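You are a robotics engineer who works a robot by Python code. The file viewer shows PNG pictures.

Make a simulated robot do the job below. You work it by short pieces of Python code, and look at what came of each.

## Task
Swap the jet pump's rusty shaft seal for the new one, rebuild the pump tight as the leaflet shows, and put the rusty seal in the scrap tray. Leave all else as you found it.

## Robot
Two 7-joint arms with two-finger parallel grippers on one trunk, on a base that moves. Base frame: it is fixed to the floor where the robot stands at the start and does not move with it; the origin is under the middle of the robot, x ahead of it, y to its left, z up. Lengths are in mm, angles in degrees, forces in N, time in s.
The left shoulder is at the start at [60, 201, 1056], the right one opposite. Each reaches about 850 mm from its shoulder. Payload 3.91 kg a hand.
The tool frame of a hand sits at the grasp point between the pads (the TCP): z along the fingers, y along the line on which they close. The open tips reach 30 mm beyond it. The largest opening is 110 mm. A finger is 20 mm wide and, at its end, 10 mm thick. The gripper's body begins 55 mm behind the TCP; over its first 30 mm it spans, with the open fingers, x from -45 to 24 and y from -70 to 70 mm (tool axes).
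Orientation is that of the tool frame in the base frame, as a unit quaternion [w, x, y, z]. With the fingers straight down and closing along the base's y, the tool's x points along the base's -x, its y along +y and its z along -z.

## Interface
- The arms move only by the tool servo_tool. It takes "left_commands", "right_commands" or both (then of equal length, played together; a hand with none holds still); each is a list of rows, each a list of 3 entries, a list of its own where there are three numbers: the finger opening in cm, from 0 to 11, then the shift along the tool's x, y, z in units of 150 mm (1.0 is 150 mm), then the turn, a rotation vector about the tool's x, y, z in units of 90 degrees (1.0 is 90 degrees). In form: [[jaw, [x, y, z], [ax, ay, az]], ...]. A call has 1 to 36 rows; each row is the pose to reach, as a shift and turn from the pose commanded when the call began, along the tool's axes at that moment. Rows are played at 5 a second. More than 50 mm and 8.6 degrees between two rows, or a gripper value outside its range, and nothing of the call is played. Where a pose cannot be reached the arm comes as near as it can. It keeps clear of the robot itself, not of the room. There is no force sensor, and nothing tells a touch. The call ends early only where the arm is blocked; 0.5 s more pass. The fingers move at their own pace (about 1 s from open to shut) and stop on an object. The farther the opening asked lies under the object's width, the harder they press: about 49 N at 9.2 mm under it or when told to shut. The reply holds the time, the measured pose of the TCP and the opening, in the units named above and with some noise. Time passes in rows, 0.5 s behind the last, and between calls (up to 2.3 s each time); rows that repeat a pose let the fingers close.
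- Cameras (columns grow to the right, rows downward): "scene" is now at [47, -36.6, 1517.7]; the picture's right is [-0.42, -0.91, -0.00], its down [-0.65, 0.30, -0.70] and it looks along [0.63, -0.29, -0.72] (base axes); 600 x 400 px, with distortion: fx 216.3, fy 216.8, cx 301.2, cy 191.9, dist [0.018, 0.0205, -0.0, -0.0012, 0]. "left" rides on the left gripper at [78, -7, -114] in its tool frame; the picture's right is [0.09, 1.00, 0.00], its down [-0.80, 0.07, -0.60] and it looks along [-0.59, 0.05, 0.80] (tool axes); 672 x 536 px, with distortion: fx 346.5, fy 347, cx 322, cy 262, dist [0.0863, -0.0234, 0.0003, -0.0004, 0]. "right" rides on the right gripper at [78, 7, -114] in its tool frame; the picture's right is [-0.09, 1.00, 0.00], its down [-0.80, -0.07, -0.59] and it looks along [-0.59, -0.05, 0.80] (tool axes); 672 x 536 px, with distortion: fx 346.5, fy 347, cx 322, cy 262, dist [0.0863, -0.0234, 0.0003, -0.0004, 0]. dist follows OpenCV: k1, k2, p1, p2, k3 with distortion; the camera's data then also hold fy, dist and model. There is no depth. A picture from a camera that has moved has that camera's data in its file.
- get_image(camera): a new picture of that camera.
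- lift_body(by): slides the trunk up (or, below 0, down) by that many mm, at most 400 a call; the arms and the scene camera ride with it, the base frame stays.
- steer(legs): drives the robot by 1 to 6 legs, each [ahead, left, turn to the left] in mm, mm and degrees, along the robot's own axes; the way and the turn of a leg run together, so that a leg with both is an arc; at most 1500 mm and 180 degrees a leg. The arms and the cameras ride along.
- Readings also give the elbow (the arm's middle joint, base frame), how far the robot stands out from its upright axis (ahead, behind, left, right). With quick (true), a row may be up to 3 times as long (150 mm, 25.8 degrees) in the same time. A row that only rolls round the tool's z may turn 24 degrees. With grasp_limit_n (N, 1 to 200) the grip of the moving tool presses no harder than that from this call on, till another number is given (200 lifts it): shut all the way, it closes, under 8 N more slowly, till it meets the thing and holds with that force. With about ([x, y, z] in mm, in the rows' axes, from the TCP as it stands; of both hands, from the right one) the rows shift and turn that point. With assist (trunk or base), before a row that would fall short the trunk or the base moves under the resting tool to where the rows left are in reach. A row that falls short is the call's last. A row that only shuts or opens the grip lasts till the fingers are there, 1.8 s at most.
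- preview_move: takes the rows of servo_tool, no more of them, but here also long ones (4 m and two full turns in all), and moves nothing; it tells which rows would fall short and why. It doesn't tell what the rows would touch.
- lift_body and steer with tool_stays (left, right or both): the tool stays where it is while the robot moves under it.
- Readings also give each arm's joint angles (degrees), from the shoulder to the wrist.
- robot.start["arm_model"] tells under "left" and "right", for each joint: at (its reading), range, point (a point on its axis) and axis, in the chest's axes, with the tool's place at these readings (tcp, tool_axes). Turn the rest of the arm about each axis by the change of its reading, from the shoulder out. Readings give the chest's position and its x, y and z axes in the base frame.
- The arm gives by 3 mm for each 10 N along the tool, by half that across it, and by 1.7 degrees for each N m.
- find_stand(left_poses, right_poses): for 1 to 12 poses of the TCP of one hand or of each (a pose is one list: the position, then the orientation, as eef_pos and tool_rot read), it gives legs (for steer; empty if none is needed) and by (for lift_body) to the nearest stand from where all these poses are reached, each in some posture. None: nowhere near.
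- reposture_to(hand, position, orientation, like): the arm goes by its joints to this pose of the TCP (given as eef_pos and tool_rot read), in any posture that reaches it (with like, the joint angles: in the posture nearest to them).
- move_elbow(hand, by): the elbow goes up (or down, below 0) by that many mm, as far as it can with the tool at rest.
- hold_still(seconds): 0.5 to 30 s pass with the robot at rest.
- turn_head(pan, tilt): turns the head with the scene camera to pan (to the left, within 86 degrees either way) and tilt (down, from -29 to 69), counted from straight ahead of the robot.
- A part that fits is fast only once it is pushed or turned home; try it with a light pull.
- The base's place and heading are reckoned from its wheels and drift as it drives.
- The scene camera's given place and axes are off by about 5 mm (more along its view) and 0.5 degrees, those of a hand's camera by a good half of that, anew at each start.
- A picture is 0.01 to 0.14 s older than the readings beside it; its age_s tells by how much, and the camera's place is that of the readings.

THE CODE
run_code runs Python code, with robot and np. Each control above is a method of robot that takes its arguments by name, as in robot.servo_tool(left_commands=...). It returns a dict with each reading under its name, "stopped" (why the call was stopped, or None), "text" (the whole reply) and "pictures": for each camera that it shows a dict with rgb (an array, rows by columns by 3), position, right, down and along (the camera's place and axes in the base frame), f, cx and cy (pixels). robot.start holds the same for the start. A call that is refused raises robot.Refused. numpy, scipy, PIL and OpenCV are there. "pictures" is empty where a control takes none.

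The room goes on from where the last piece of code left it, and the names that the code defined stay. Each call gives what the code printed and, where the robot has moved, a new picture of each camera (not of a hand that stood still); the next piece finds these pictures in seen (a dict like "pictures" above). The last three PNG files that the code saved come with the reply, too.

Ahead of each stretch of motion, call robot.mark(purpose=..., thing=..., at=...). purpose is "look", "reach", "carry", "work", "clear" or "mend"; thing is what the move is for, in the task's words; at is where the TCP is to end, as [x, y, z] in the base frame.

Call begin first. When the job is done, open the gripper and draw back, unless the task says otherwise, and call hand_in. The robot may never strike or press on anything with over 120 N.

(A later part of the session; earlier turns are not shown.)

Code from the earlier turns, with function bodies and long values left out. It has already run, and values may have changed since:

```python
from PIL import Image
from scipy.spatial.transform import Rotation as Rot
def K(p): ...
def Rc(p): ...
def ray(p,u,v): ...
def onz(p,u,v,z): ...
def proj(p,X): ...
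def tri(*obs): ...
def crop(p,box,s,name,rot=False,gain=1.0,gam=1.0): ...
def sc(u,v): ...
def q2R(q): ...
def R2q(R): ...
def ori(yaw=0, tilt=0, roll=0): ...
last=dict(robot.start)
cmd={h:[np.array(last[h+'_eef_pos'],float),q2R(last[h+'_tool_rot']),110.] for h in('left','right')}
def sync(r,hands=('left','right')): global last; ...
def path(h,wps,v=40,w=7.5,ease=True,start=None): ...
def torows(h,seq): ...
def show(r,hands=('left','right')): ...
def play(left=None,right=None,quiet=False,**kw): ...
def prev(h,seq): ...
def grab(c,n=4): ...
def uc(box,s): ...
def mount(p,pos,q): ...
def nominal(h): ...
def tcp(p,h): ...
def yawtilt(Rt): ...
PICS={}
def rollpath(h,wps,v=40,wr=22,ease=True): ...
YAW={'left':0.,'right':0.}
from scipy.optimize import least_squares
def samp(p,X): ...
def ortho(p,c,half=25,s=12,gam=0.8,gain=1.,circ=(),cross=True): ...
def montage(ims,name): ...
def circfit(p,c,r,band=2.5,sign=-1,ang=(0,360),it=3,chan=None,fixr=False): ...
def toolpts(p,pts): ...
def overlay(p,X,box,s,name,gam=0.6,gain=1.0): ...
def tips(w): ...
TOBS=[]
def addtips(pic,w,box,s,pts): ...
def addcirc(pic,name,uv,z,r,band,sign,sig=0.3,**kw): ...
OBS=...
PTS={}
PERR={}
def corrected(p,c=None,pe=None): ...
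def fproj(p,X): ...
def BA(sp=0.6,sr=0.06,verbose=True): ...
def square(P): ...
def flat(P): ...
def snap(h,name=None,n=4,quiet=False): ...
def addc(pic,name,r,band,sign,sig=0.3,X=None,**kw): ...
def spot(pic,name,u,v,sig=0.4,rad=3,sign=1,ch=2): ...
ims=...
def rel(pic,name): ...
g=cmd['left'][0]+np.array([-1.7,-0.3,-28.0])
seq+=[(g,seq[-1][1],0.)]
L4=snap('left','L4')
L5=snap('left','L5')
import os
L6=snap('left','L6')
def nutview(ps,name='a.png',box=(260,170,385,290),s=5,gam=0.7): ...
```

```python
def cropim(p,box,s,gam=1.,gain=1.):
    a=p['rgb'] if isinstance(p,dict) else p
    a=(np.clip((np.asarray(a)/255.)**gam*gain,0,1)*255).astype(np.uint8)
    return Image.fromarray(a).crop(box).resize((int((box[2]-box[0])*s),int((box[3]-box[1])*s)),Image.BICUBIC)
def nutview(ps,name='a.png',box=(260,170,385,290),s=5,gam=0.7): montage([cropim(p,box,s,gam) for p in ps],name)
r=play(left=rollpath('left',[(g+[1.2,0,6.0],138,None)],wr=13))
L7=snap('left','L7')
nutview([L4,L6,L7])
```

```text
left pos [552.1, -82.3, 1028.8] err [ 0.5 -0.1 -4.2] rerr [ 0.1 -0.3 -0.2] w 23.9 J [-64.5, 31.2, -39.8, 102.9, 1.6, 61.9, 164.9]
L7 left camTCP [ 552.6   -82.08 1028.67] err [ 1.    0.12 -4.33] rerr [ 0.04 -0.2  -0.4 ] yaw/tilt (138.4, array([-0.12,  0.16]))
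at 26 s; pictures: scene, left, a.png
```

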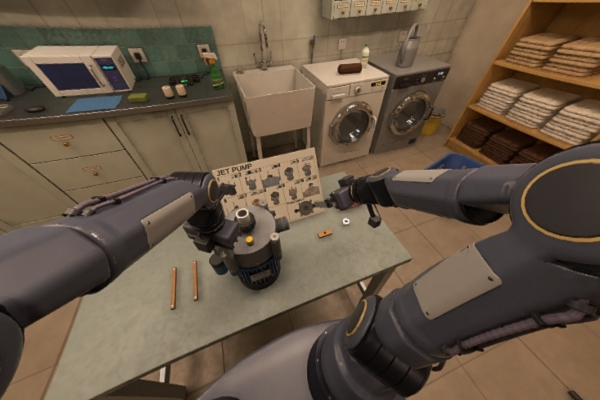

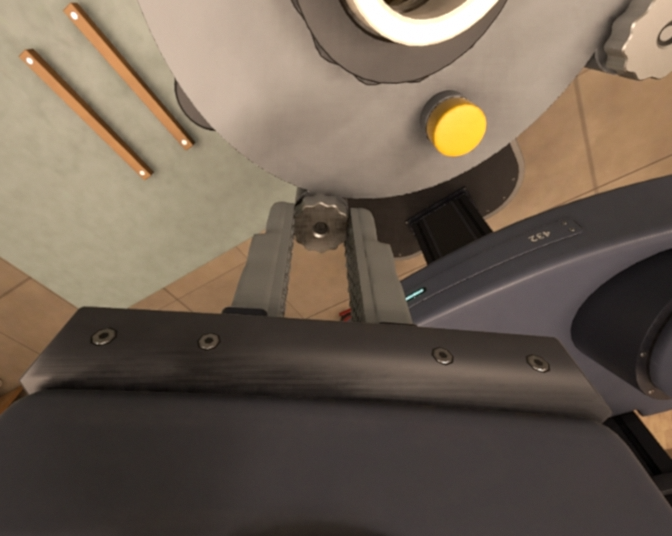

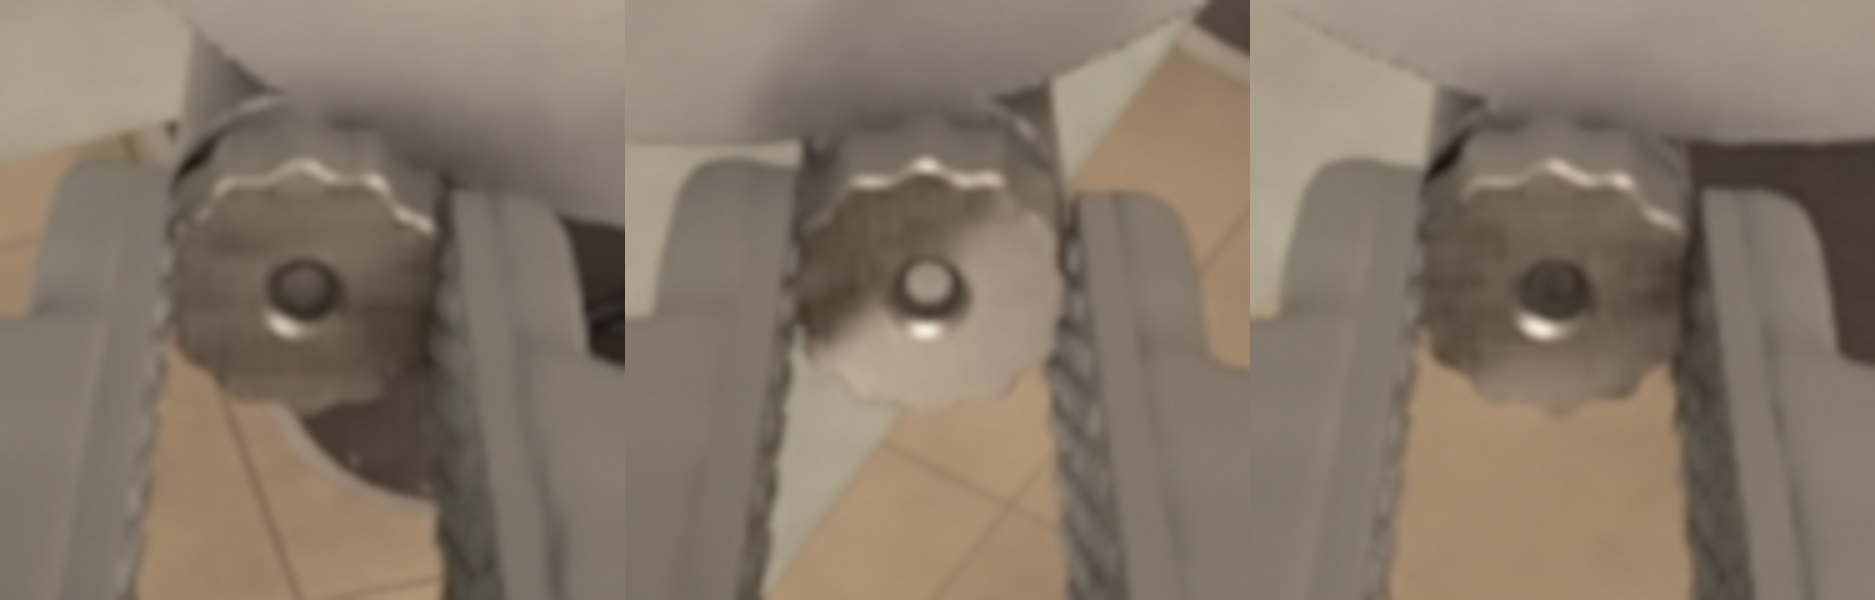

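```python
def hold(h,jaw=None,n=1,pos=None):
    p,Rr,j=cmd[h]; return [(p if pos is None else np.array(pos,float),Rr,j if jaw is None else jaw)]*n
def chain(h,*parts):
    """parts: functions of no args that make rows from cmd[h]; cmd is advanced between them and restored"""
    keep=list(cmd[h]); out=[]
    for f in parts:
        s=f(); out+=s; cmd[h]=[s[-1][0].copy(),s[-1][1],s[-1][2]]
    cmd[h]=keep; return out
h='left'; g=np.array([551.6,-82.2,1027.0])
seq=chain(h,lambda:hold(h,pos=g+[0,0,1.8]),lambda:hold(h,38),lambda:rollpath(h,[(None,-222,None)],wr=23),lambda:hold(h,0))
r=play(left=seq)
L8=snap('left','L8')
for k in range(4):
    r=play(left=rollpath(h,[(g+[0,0,5.8+0.3*k],-222+90*(k+1),None)],wr=20,ease=False),quiet=True)
    p=snap(h,'L9_%d'%k); ez=(r['left_eef_pos'][2]+p['tcp'][2])/2-cmd[h][0][2]; print(k,r['left_eef_pos'],round(ez,1),r['left_gripper_width'],r['left_joint angles'][6])
    if ez>-1.3: break
nutview([L4,L8,p])
```

```text
left pos [553.2, -83.3, 1029.0] err [ 1.6 -1.1  0.2] rerr [0.3 0.1 0.2] w 24.3 J [-7.9, 29.9, 35.4, 102.9, -34.2, 70.3, -163.4]
L8 left camTCP [ 551.73  -82.38 1027.13] err [ 0.13 -0.18 -1.67] rerr [0.2  0.33 0.14] yaw/tilt (137.86, array([ 0.37, -0.07]))
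L9_0 left camTCP [ 551.39  -82.73 1030.09] err [-0.21 -0.53 -2.71] rerr [ 0.09  0.15 -0.05] yaw/tilt (-131.95, array([0.03, 0.17]))
0 [553.4, -83.2, 1029.2] -3.2 23.8 -80.4
L9_1 left camTCP [ 551.87  -81.22 1029.26] err [ 0.27  0.98 -3.84] rerr [0.06 0.1  0.04] yaw/tilt (-42.04, array([-0.12,  0.02]))
1 [553.3, -83.2, 1029.5] -3.7 23.8 3.0
L9_2 left camTCP [ 553.02  -82.74 1030.59] err [ 1.42 -0.54 -2.81] rerr [ 0.19  0.06 -0.08] yaw/tilt (48.08, array([ 0.1 , -0.17]))
2 [551.7, -83.6, 1030.0] -3.1 23.8 85.9
L9_3 left camTCP [ 553.06  -82.34 1030.59] err [ 1.46 -0.14 -3.11] rerr [-0.02  0.08 -0.12] yaw/tilt (138.12, array([ 0.05, -0.07]))
3 [551.7, -83.6, 1030.3] -3.3 23.8 165.1
at 37 s; pictures: scene, a.png
```

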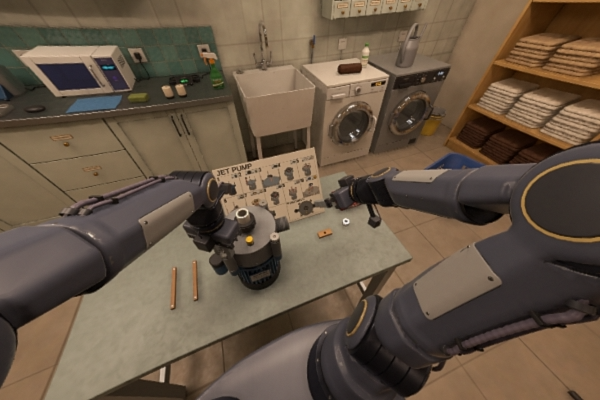

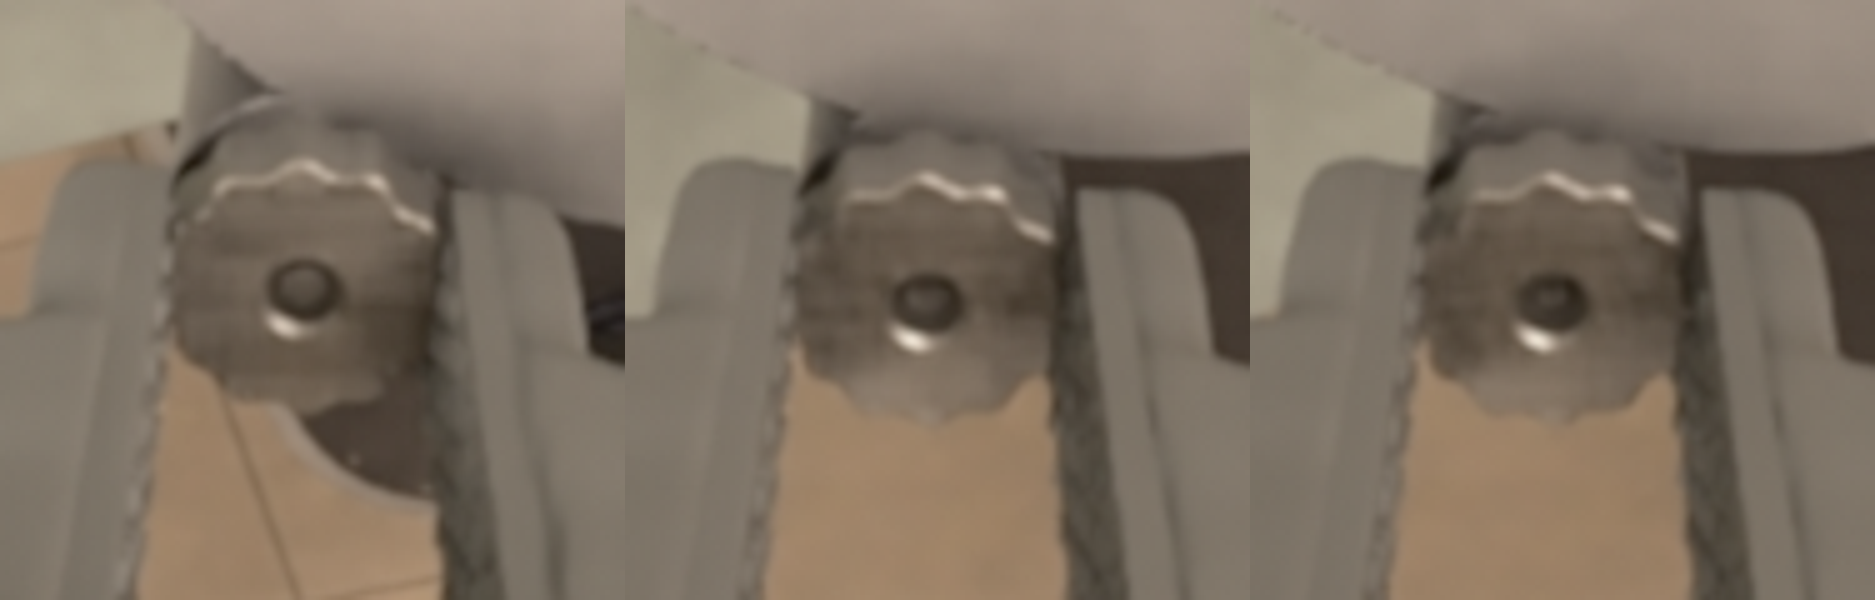

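```python
for nm in('L7','L8','L9_3'):
    p=PICS[nm]; c=corrected(p)
    a=circfit(c,PTS['plug'],9,2.5,-1,chan=(1,1,-2)); b=circfit(c,PTS['tail'],16.5,3,-1,ang=(130,200),fixr=True)
    print(nm,proj(c,a[0]).round(2),proj(c,b[0]).round(2),a)
L9=PICS['L9_3']
montage([cropim(L8,(280,0,520,270),3.5,0.8),cropim(L9,(280,0,520,270),3.5,0.8)],'a.png')
montage([cropim(q,(300,208,342,250),14,0.6) for q in (L4,L8,L9)],'b.png')
```

```text
L7 [[459.01 130.92]] [[436.86 -74.32]] (array([ 559.48507164, -149.1243147 , 1012.71867432]), np.float64(8.938507752416793), 0.031025974552906455)
L8 [[456.75 134.29]] [[430.81 -68.37]] (array([ 558.05507037, -148.3015039 , 1012.71867432]), np.float64(8.814579494238805), 0.03848069534018794)
L9_3 [[455.94 133.55]] [[432.19 -61.97]] (array([ 558.47417354, -148.54137695, 1012.71867432]), np.float64(8.960451338368639), 0.030385340005222083)
at 37 s; pictures: a.png, b.png
```

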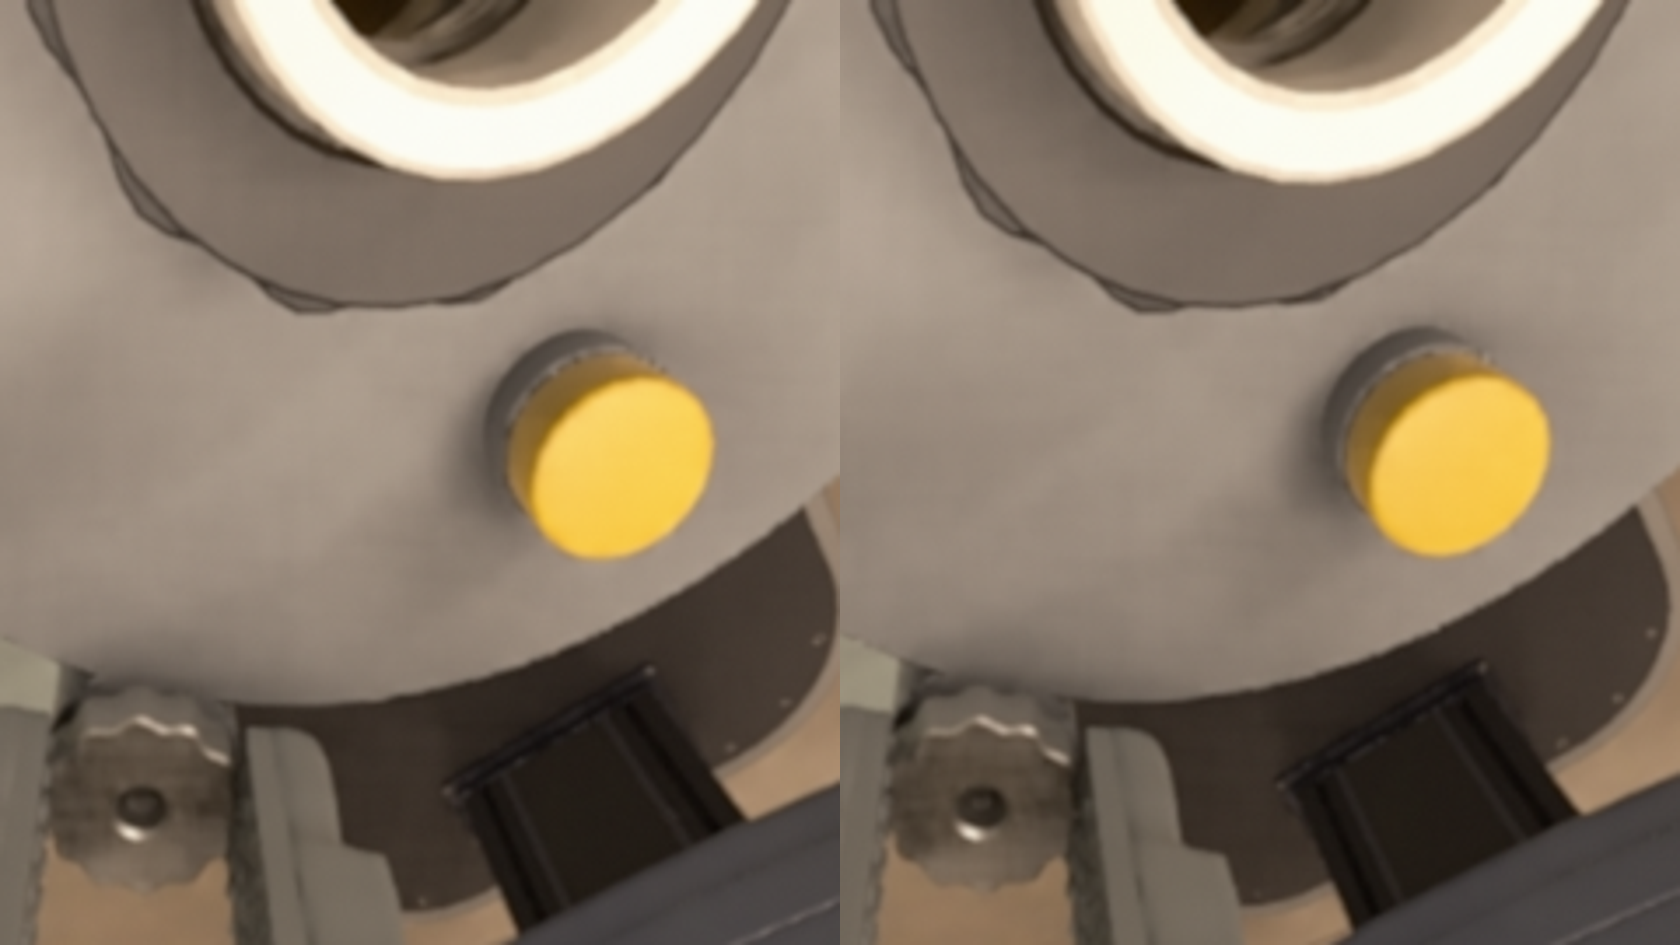

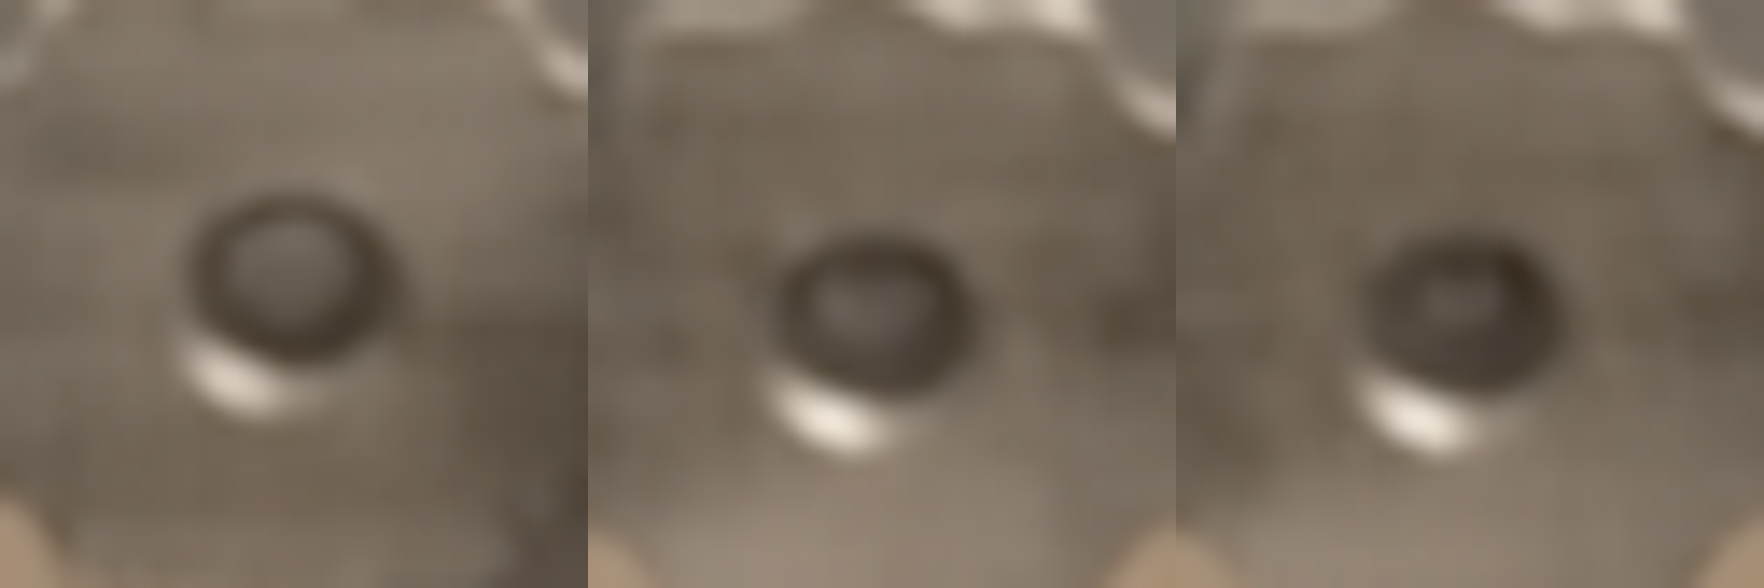

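```python
turned=703
def zerr(h,r,p): return (r[h+'_eef_pos'][2]*2+p['tcp'][2])/3-cmd[h][0][2]
def cycle(h,g,turned,y0=-222,parts=2,pull=4.5):
    z=turned/360
    seq=chain(h,lambda:hold(h,pos=g+[0,0,0.8+z]),lambda:hold(h,38),lambda:rollpath(h,[(None,y0,None)],wr=23),lambda:hold(h,0))
    r=play(**{h:seq},quiet=True); print('regrip',r[h+'_eef_pos'],r[h+'_gripper_width'],r['stopped'])
    for k in range(parts):
        turned+=360/parts
        r=play(**{h:rollpath(h,[(g+[0,0,0.8+pull+turned/360],y0+360/parts*(k+1),None)],wr=22,ease=False)},quiet=True)
        p=snap(h,'tmp',quiet=True); ez=zerr(h,r,p); print(turned,r[h+'_eef_pos'],p['tcp'].round(1),round(ez,1),r[h+'_gripper_width'],r[h+'_joint angles'][6])
        if ez>-1.6: return turned,True,p
    return turned,False,p
ps=[L9]
for i in range(2):
    turned,free,p=cycle('left',g,turned,parts=3); ps.append(p)
    if free: break
nutview(ps)
```

```text
regrip [552.3, -83.0, 1029.5] 23.8 None
823.0 [552.8, -81.8, 1030.1] [ 553.   -80.4 1029.3] -4.7 23.8 -52.5
943.0 [551.7, -83.3, 1030.6] [ 551.8  -82.3 1030.7] -4.3 23.8 58.5
1063.0 [552.9, -83.1, 1031.9] [ 553.5  -82.8 1031.4] -3.5 23.8 164.5
regrip [552.9, -83.0, 1031.1] 23.8 None
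1183.0 [552.1, -83.2, 1035.6] [ 553.2  -83.  1036.1] 0.2 23.8 -52.5
at 54 s; pictures: scene, left, a.png
```

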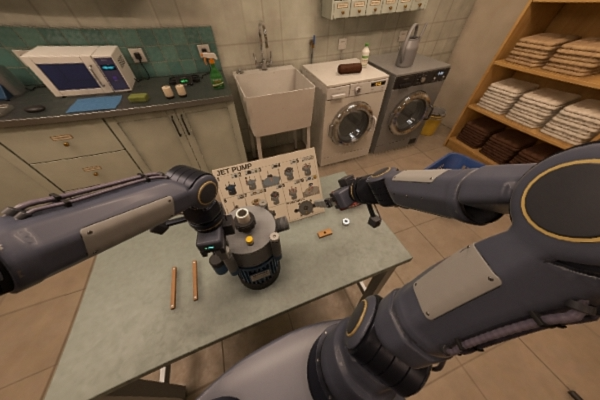

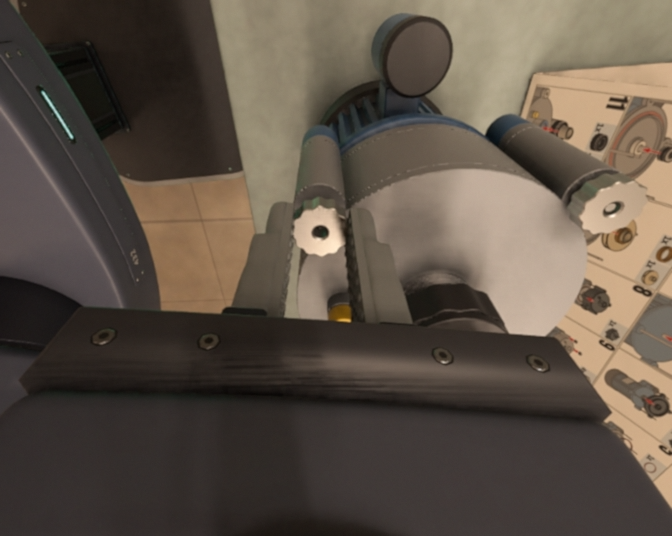

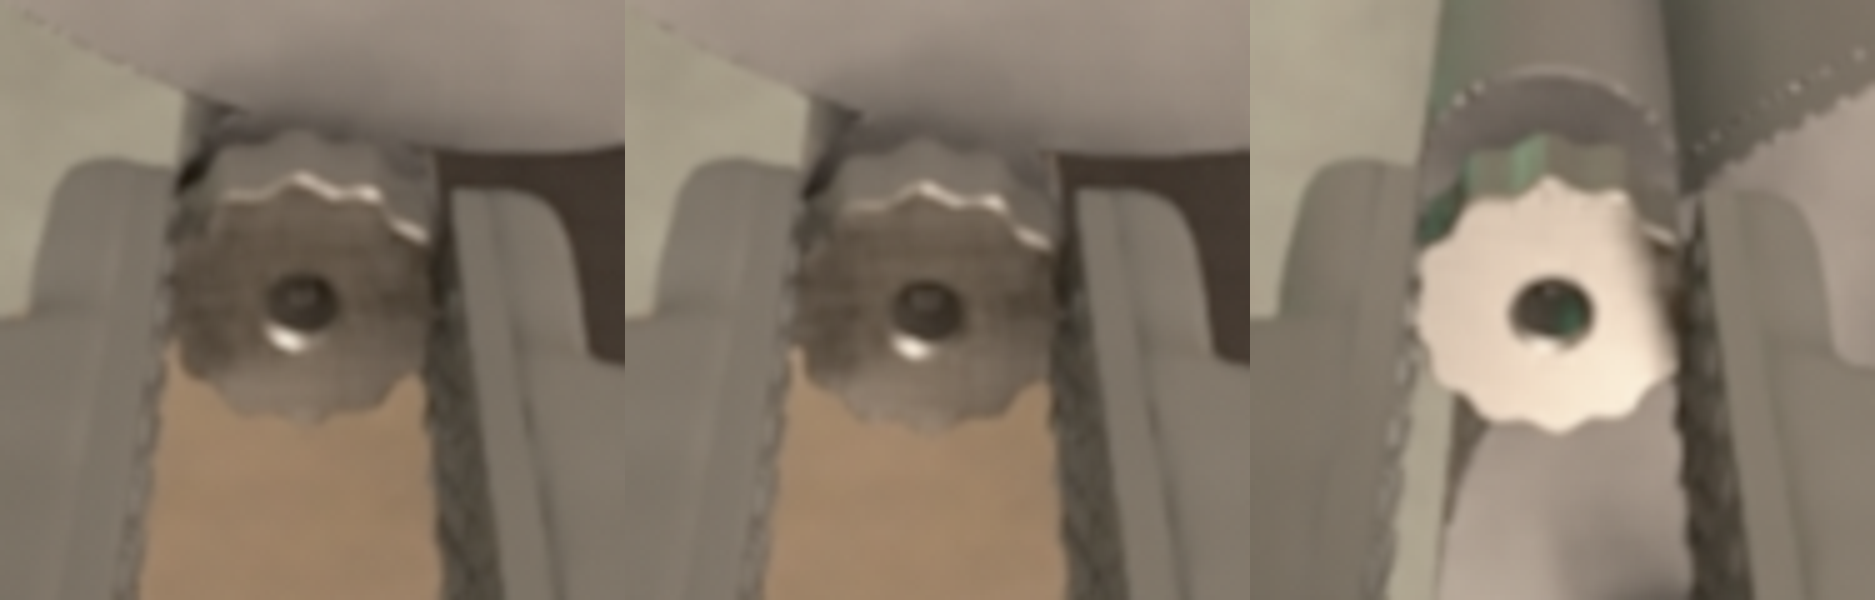

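```python
PICS['Lfree']=p
robot.mark(purpose='carry',thing='thumb nut (front left)',at=[535,70,755])
sl=rollpath('left',[(g+[0,0,28],None,None,12),((545,-20,1055),-105,None),((535,65,990),-110,None),((535,70,800),-120,None)],wr=8)
sr=path('right',[((640,-330,1090),None,None),((674,-222,1095),ori(-60),60)])
# blend the turn over the whole way
sr2=path('right',[((674,-222,1095),ori(-60),60)],w=6)
sr2=[(q[0]+np.array([0,0,25*np.sin(np.pi*(i+1)/len(sr2))]),q[1],q[2]) for i,q in enumerate(sr2)]
sr2=hold('right',n=2)+sr2
print(len(sl),len(sr2))
r=play(left=sl,right=sr2); YAW['right']=-60
L10=snap('left','L10');R2=snap('right','R2')
```

```text
12 17
left pos [536.1, 69.5, 799.6] err [ 1.1 -0.5 -0.4] rerr [ 0.   0.2 -0. ] w 23.8 J [-6.5, 43.0, -7.1, 123.1, -47.8, 21.0, -72.7]
right pos [674.5, -219.9, 1096.5] err [0.5 2.1 1.5] rerr [ 0.4 -0.1  0.1] w 59.9 J [121.0, -52.5, 103.8, 74.6, 30.4, 85.3, 50.4]
L10 left camTCP [535.84  70.81 799.79] err [ 0.84  0.81 -0.21] rerr [ 0.16  0.14 -0.05] yaw/tilt (-119.95, array([-0.07,  0.2 ]))
R2 right camTCP [ 673.8  -219.55 1095.23] err [-0.2   2.45  0.23] rerr [ 0.25 -0.07  0.01] yaw/tilt (-60.01, array([-0.19, -0.19]))
at 59 s; pictures: scene, right, left
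```

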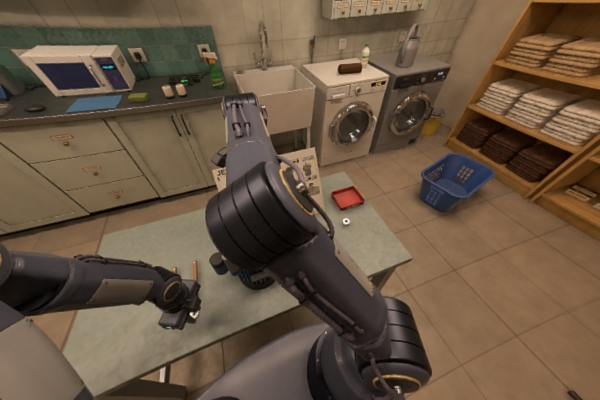

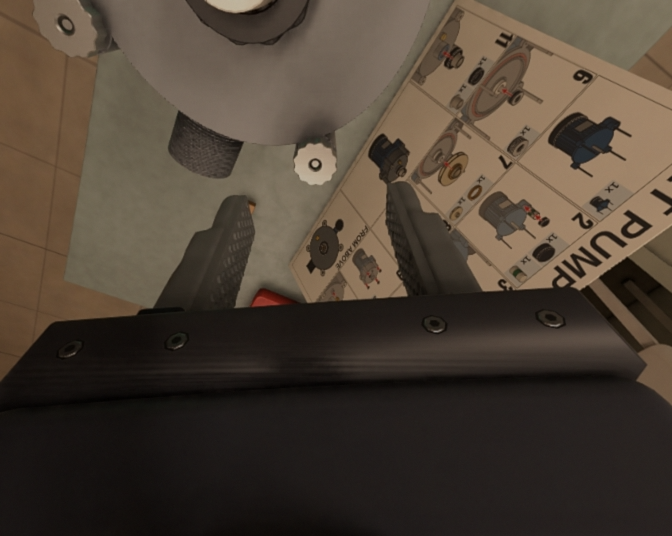

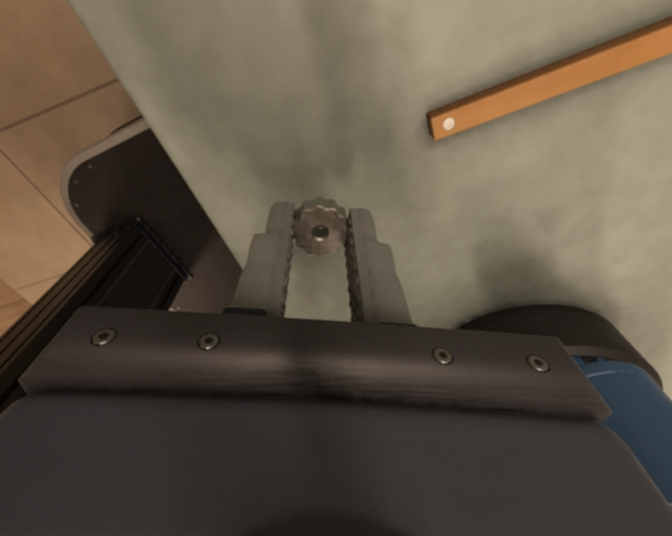

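```python
print(last['right_elbow'],last['left_elbow'],last['chest position'])
AM=robot.start['arm_model']
def fk(h,q,chest=None):
    m=AM[h]; T=np.eye(4); pts=[]
    for a0,a,p,ax in zip(m['at'],q,m['point'],m['axis']):
        pts.append(T[:3,:3]@np.array(p)+T[:3,3])
        Rm=Rot.from_rotvec(np.array(ax)/np.linalg.norm(ax)*(a-a0),degrees=True).as_matrix(); A=np.eye(4);A[:3,:3]=Rm;A[:3,3]=np.array(p)-Rm@np.array(p);T=T@A
    c=np.array(last['chest position']); C=np.array(last['chest axes']).T
    return C@(T[:3,:3]@np.array(m['tcp'])+T[:3,3])+c, Rot.from_matrix(C@T[:3,:3]@np.array(m['tool_axes']).T), [C@p+c for p in pts]
def ik(h,pos,Rt,q0,j3=None):
    def f(q):
        p,Rm,_=fk(h,q); return np.r_[p-pos,(Rt.inv()*Rm).as_rotvec(degrees=True)*3,(0.001*(q-q0) if j3 is None else [q[2]-j3])]
    s=least_squares(f,np.array(q0,float)); return s.x,np.abs(s.fun[:6]).max()
print(fk('right',last['right_joint angles'])[0],fk('left',last['left_joint angles'])[0])
q=np.array(last['right_joint angles'])
for j3 in range(105,-46,-15):
    q,e=ik('right',cmd['right'][0],cmd['right'][1],q,j3); print(q.round(),round(e,2),fk('right',q)[2][3].round())
ims=[addc('R2','BR',3.9,2.5,1,X=onz(corrected(R2),315,164,1004.6)),addc('R2','FR',3.9,2,1,0.5,X=onz(corrected(R2),65,26,1004.6))]
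montage(ims,'a.png')
crop(R2,(150,140,490,340),4,'b.png',gam=0.6)
spot('L10','rod1n',449,124,rad=8)
for k,u,v in (('L5',547,103),('L6',229,195),('L7',186,143)): spot(k,'rod1n' if k!='L5' else 'rod1f',u,v)
spot('L5','rod2f',622,43,rad=5);spot('L6','rod2f',101,184);spot('L6','rod2n',208,234);spot('L6','rod1f',114,136);spot('L7','rod2n',142,173);spot('L7','rod2f',30,60,rad=4);spot('L7','rod1f',74,15,rad=4)
for k in('L6','L7'): addc(k,'plug',9,2.5,-1,chan=(1,1,-2))
```

```text
[368.4, -167.1, 1329.3] [456.2, 149.2, 1295.8] [170.4, -109.8, 1056.2]
[ 673.73336786 -218.68409017 1097.74789686] [536.05680565  70.6330669  800.49143208]
[122. -52. 105.  75.  30.  84.  50.] 0.0 [ 368. -170. 1331.]
[120. -62.  90.  75.  43.  91.  42.] 0.0 [ 378. -124. 1295.]
[122. -73.  75.  75.  58. 100.  34.] 0.0 [ 398.  -87. 1245.]
[126. -83.  60.  75.  71. 111.  28.] 0.0 [ 427.  -69. 1186.]
[133. -92.  45.  75.  85. 123.  25.] 0.0 [ 459.  -74. 1130.]
[141. -98.  30.  75.  98. 134.  26.] 0.0 [ 489.  -96. 1083.]
[ 150. -102.   15.   75.  115.  144.   30.] 0.0 [ 515. -132. 1047.]
[ 159. -103.    0.   75.  136.  152.   41.] 0.0 [ 537. -176. 1024.]
[ 169. -102.  -15.   75.  168.  157.   62.] 0.0 [ 553. -227. 1012.]
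[178. -98. -30.  75. 205. 156.  89.] 0.0 [ 563. -283. 1015.]
[186. -92. -45.  75. 235. 149. 107.] 0.0 [ 564. -341. 1033.]
R2 BR [ 673.52 -223.68 1004.6 ] 3.95 0.08
R2 FR [ 543.23 -213.11 1004.6 ] 3.56 0.17
L10 rod1n 448.34 122.92
L5 rod1f 546.38 101.34
L6 rod1n 226.57 194.26
L7 rod1n 183.68 141.83
L5 rod2f 621.22 42.72
L6 rod2f 100.72 184.91
L6 rod2n 206.92 234.1
L6 rod1f 113.53 135.72
L7 rod2n 141.71 172.47
L7 rod2f 29.11 60.4
L7 rod1f 73.78 15.28
L6 plug [ 558.04 -148.65 1012.72] 8.96 0.03
L7 plug [ 559.49 -149.12 1012.72] 8.94 0.03
at 59 s; pictures: a.png, b.png
```

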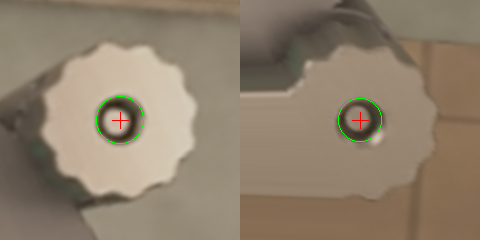

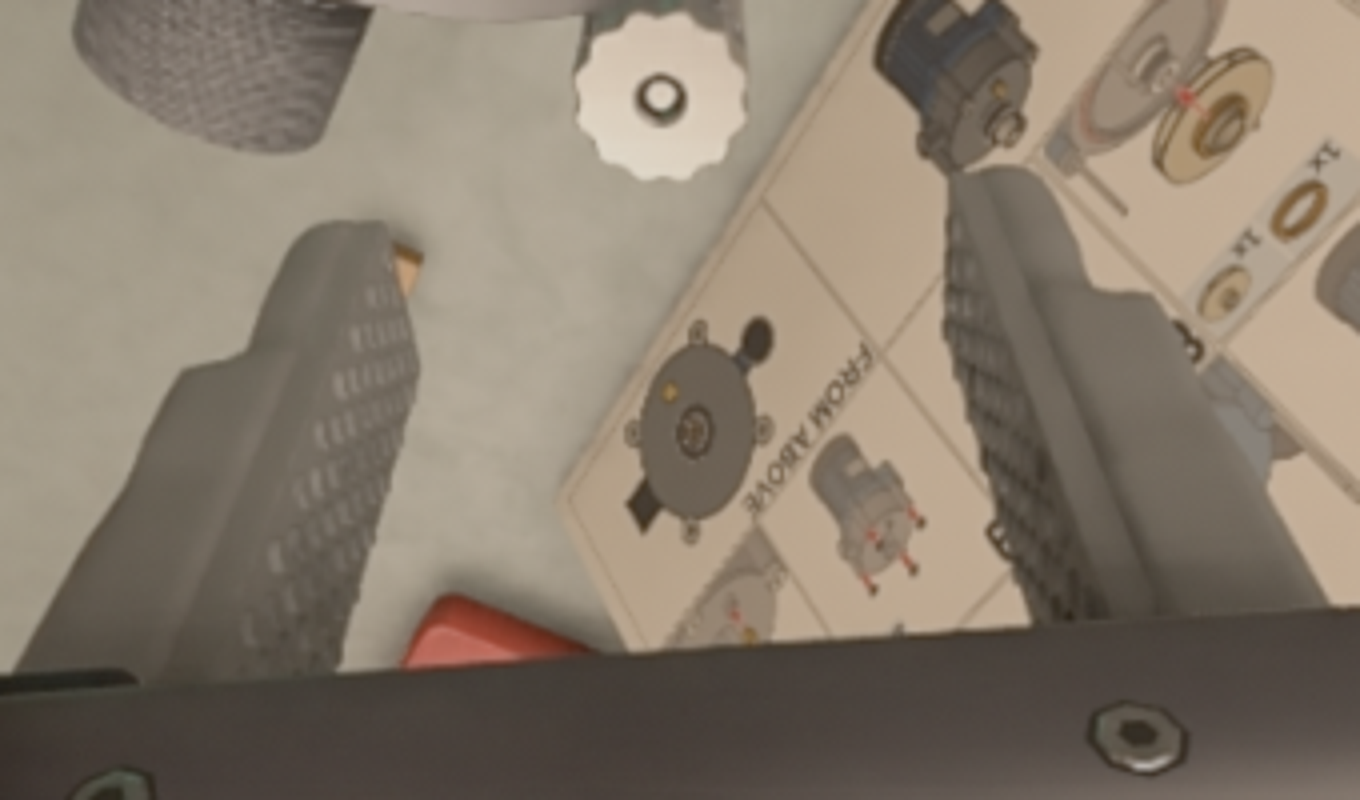

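```python
addtips('R2',59.9,(150,140),4,[(386,223),(419,365),(949,177),(946,300)])
def flat(P): return [(P['rod1n'][2]-P[k][2])/.4 for k in('rod1f','rod2n','rod2f')]
CONS=[square,flat]
BA(sp=1.0,sr=0.1)
q0=np.array(last['right_joint angles'])
for yaw,j3 in((-60,0),(-170,0),(-170,-25),(-170,25)):
    q,e=ik('right',np.array([674,-222,1110]),ori(yaw),[10,30,0,75,0,80,-20-yaw],j3); print(yaw,q.round(),round(e,2),fk('right',q)[2][3].round())
    print([fk('right',q0+(q-q0)*s)[0].round().tolist() for s in np.linspace(0,1,9)])
```

```text
rms 0.81 big [(('R1', 'tip', -1, 1), np.float64(2.8)), (('R2', 'tip', -1, 1), np.float64(9.5))]
left [ 0.9  -3.21 -1.83  0.34  0.06 -0.2 ] [0.27 0.6  0.89 0.09 0.09 0.09]
right [0.49 1.93 4.96 0.02 0.48 0.34] [0.83 0.96 0.9  0.31 0.27 0.13]
scene [-1.17  3.74  2.34 -0.27 -0.18  0.38] [2.48 2.6  3.56 0.23 0.25 0.2 ]
finger [ 9.2   0.76 29.65]
  L1 [-1.51 -0.2   0.22  0.02 -0.03  0.04]
  L10 [ 0.29  0.07  0.03  0.   -0.    0.  ]
  L2 [ 1.13  0.09 -0.12  0.04 -0.01 -0.  ]
  L3 [ 0.   -0.39  0.14  0.01  0.01 -0.04]
  L5 [ 0.29 -0.98 -0.07 -0.05 -0.01 -0.04]
  L6 [ 0.11  0.06 -0.71 -0.04  0.06  0.05]
  L7 [-0.61  0.71  0.55 -0.01 -0.04 -0.08]
  R1 [ 0.06 -0.07 -0.07 -0.    0.   -0.  ]
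  R2 [0.08 0.62 0.13 0.01 0.03 0.07]
  S1 [-0.01  0.04 -0.12  0.01  0.   -0.  ]
BL [ 683.4  -91.8 1003.8] [0.6 0.5 1.1]
BR [ 673.6 -223.  1003.8] [0.6 0.7 1.1]
FL [ 552.3  -82.  1003.9] [0.5 0.4 1.1]
FR [ 542.6 -213.2 1003.8] [0.5 0.6 1.1]
block [ 642.2 -448.6  731.6] [3.5 5.5 8.9]
cap [622.7 -38.7 881.2] [0.9 0.7 2.5]
plug [ 558.  -148.4 1011.8] [0.5 0.4 1.1]
rod1f [741.4  65.8 731.3] [0.9 0.8 1.8]
rod1n [608.   75.5 731.3] [0.6 0.6 1.8]
rod2f [746.6 135.7 731.3] [1.  1.  1.8]
rod2n [613.2 145.3 731.3] [0.7 0.9 1.8]
tail [ 613.  -152.5 1058.3] [0.5 0.5 1.1]
-60 [-21.  31.   0.  73. -19.  84.  84.] 0.0 [ 392. -350. 1350.]
[[674.0, -219.0, 1098.0], [639.0, -221.0, 1221.0], [595.0, -251.0, 1306.0], [568.0, -298.0, 1343.0], [573.0, -338.0, 1335.0], [602.0, -351.0, 1294.0], [639.0, -329.0, 1234.0], [665.0, -280.0, 1168.0], [674.0, -222.0, 1110.0]]
-170 [-21.  31.   0.  73. -19.  84. 194.] 0.0 [ 392. -350. 1350.]
[[674.0, -219.0, 1098.0], [639.0, -221.0, 1221.0], [595.0, -251.0, 1306.0], [568.0, -298.0, 1343.0], [573.0, -338.0, 1335.0], [602.0, -351.0, 1294.0], [639.0, -329.0, 1234.0], [665.0, -280.0, 1168.0], [674.0, -222.0, 1110.0]]
-170 [-37.  33. -25.  73.  -6.  82. 186.] 0.0 [ 377. -305. 1360.]
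[[674.0, -219.0, 1098.0], [636.0, -223.0, 1234.0], [588.0, -260.0, 1325.0], [563.0, -315.0, 1358.0], [575.0, -357.0, 1339.0], [612.0, -363.0, 1287.0], [650.0, -331.0, 1219.0], [671.0, -277.0, 1154.0], [674.0, -222.0, 1110.0]]
-170 [ -6.  33.  25.  73. -31.  87. 203.] 0.0 [ 411. -390. 1329.]
[[674.0, -219.0, 1098.0], [640.0, -221.0, 1210.0], [599.0, -247.0, 1288.0], [573.0, -288.0, 1325.0], [573.0, -325.0, 1324.0], [597.0, -342.0, 1291.0], [631.0, -327.0, 1238.0], [660.0, -283.0, 1175.0], [674.0, -222.0, 1110.0]]
at 59 s; pictures: none, as the robot has not moved
```

```python
TOBS[:]=[o for o in TOBS if not(o[0]=='R2' and o[1]==-1 and o[2]==1)]
BA(sp=1.0,sr=0.1,verbose=False)
def cc(k): return corrected(PICS[k],pe=PERR.get(k))
from scipy.ndimage import gaussian_filter
def patch(p,c,half,s=1.0):
    n=int(2*half*s); g_=(np.arange(n)+0.5)/s-half
    X=np.zeros((n,n,3)); X[...,0]=c[0]-g_[:,None]; X[...,1]=c[1]-g_[None,:]; X[...,2]=c[2]
    a=samp(p,X).mean(-1); a=gaussian_filter(a,2.0*s)-gaussian_filter(a,8*s); return (a-a.mean())/a.std()
for pa,pb,c in(('L10','L5',(545,40)),('L10','L7',(545,110)),('L10','L1',(560,110)),('L5','L7',(560,120))):
    zs=np.arange(706,735,1.); sc_=[(patch(cc(pa),(*c,z),35)*patch(cc(pb),(*c,z),35)).mean() for z in zs]; print(pa,pb,zs[np.argmax(sc_)],np.max(sc_).round(2))
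montage([cropim(L10,(410,90,490,160),8,0.8),ortho(cc('L10'),PTS['rod1n'],20,14),ortho(cc('L10'),PTS['rod1n']-[0,0,10],20,14)],'a.png')
```

```text
L10 L5 734.0 0.15
L10 L7 718.0 0.53
L10 L1 720.0 0.22
L5 L7 706.0 0.1
at 59 s; pictures: a.png
```

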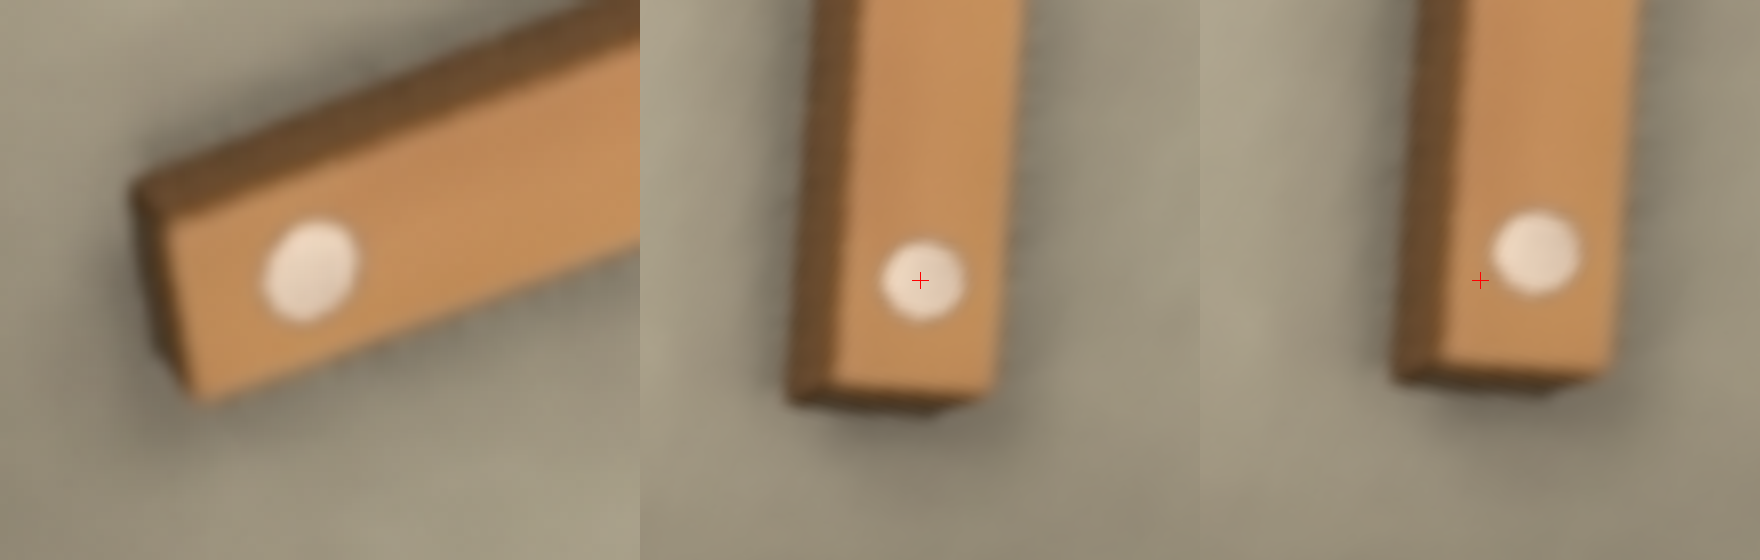

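```python
robot.mark(purpose='carry',thing='thumb nut (front left)',at=[535,70,754])
r=play(left=rollpath('left',[((535,70,762),None,None,20),((535,70,753),None,None,5)],ease=False))
L11=snap('left','L11')
nutview([L10,L11])
```

```text
left pos [535.1, 68.8, 755.5] err [ 0.1 -1.2  2.5] rerr [-0.1  0.1  0.2] w 23.8 J [-9.2, 52.1, -13.4, 121.2, -52.0, 12.2, -67.7]
L11 left camTCP [537.86  70.03 755.11] err [2.86 0.03 2.11] rerr [-0.04  0.15 -0.03] yaw/tilt (-119.97, array([0.11, 0.11]))
at 60 s; pictures: scene, left, a.png
```

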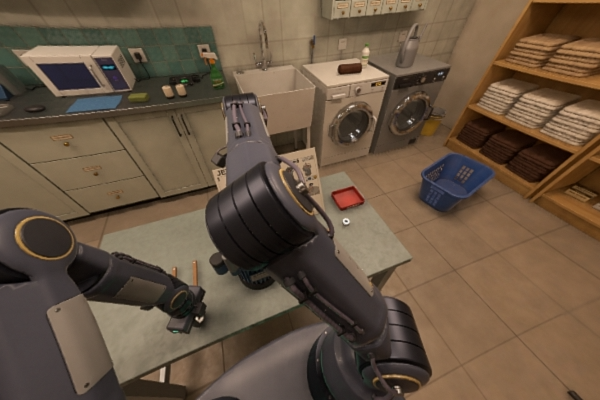

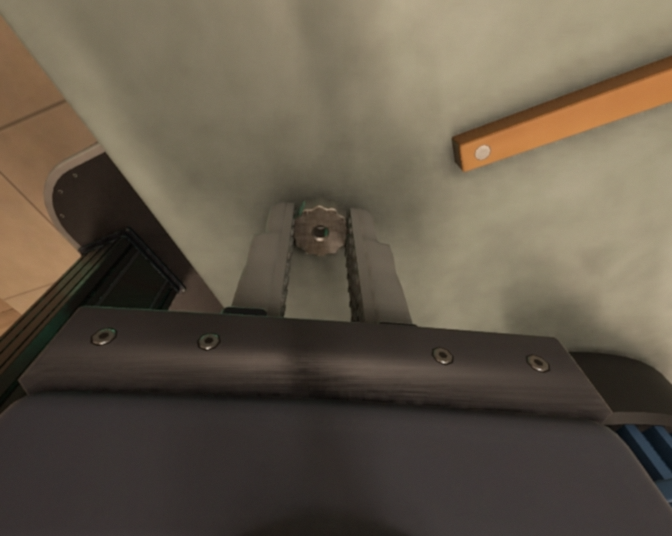

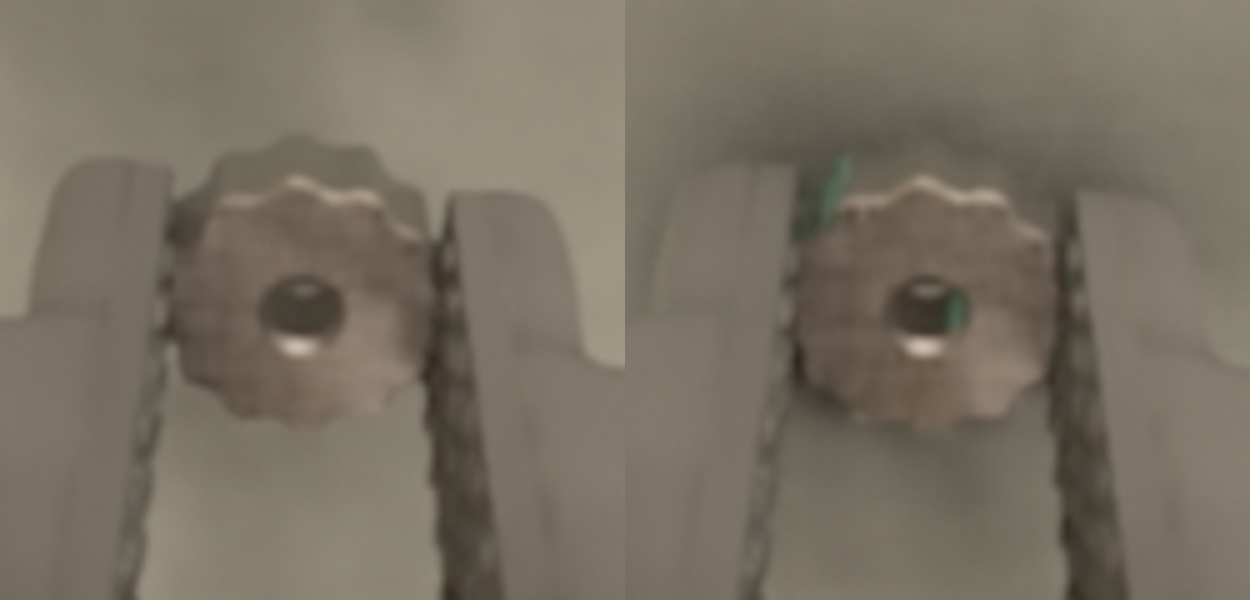

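```python
robot.mark(purpose='clear',thing='thumb nut (front left)',at=[535,70,800])
h='left'
r=play(left=chain(h,lambda:hold(h,pos=(535,70,754.5)),lambda:hold(h,44),lambda:rollpath(h,[((535,70,805),None,None,20)])))
L12=snap('left','L12')
robot.mark(purpose='mend',thing='right arm posture, over the back right thumb nut',at=[674,-223,1110])
try:
    r=robot.reposture_to(hand='right',position=[674,-223,1110],orientation=R2q(ori(-120)),like=[-28,32,-10,73,-14,83,141])
    print(r['text']); sync(r,('right',))
except robot.Refused as e: print('refused',e)
```

```text
left pos [535.3, 67.8, 804.6] err [ 0.3 -2.2 -0.4] rerr [-0.1  0.1  0.2] w 43.9 J [-6.2, 42.1, -6.3, 123.5, -47.9, 21.7, -72.5]
L12 left camTCP [534.69  70.54 804.19] err [-0.31  0.54 -0.81] rerr [0.01 0.16 0.05] yaw/tilt (-120.05, array([0.07, 0.14]))
clock: 67.0
left_eef_pos: [535.6, 67.3, 804.6]
left_tool_rot: [0.0, 0.867, 0.499, 0.001]
left_gripper_width: 43.9
left_joint angles: [-6.3, 42.2, -6.3, 123.5, -47.9, 21.7, -72.5]
left_elbow: [457.0, 153.9, 1300.4]
right_eef_pos: [674.4, -223.8, 1110.4]
right_tool_rot: [-0.002, 0.865, 0.501, 0.0]
right_gripper_width: 59.9
right_joint angles: [-27.7, 31.3, -10.4, 73.0, -13.4, 82.9, 140.7]
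right_elbow: [381.1, -334.5, 1356.6]
trunk travel left (down, up): [-500.0, 90.0]
robot x, y, heading: [166.3, -107.8, -0.2]
stands out: [575.0, 287.0, 325.0, 295.0]
chest position: [169.4, -111.3, 1056.3]
chest axes: [[1.0, -0.0043, -0.0021], [0.0043, 1.0, -0.0002], [0.0021, 0.0002, 1.0]]
head pan, tilt: [-24.8, 45.7]
at 67 s; pictures: scene, right, left
```

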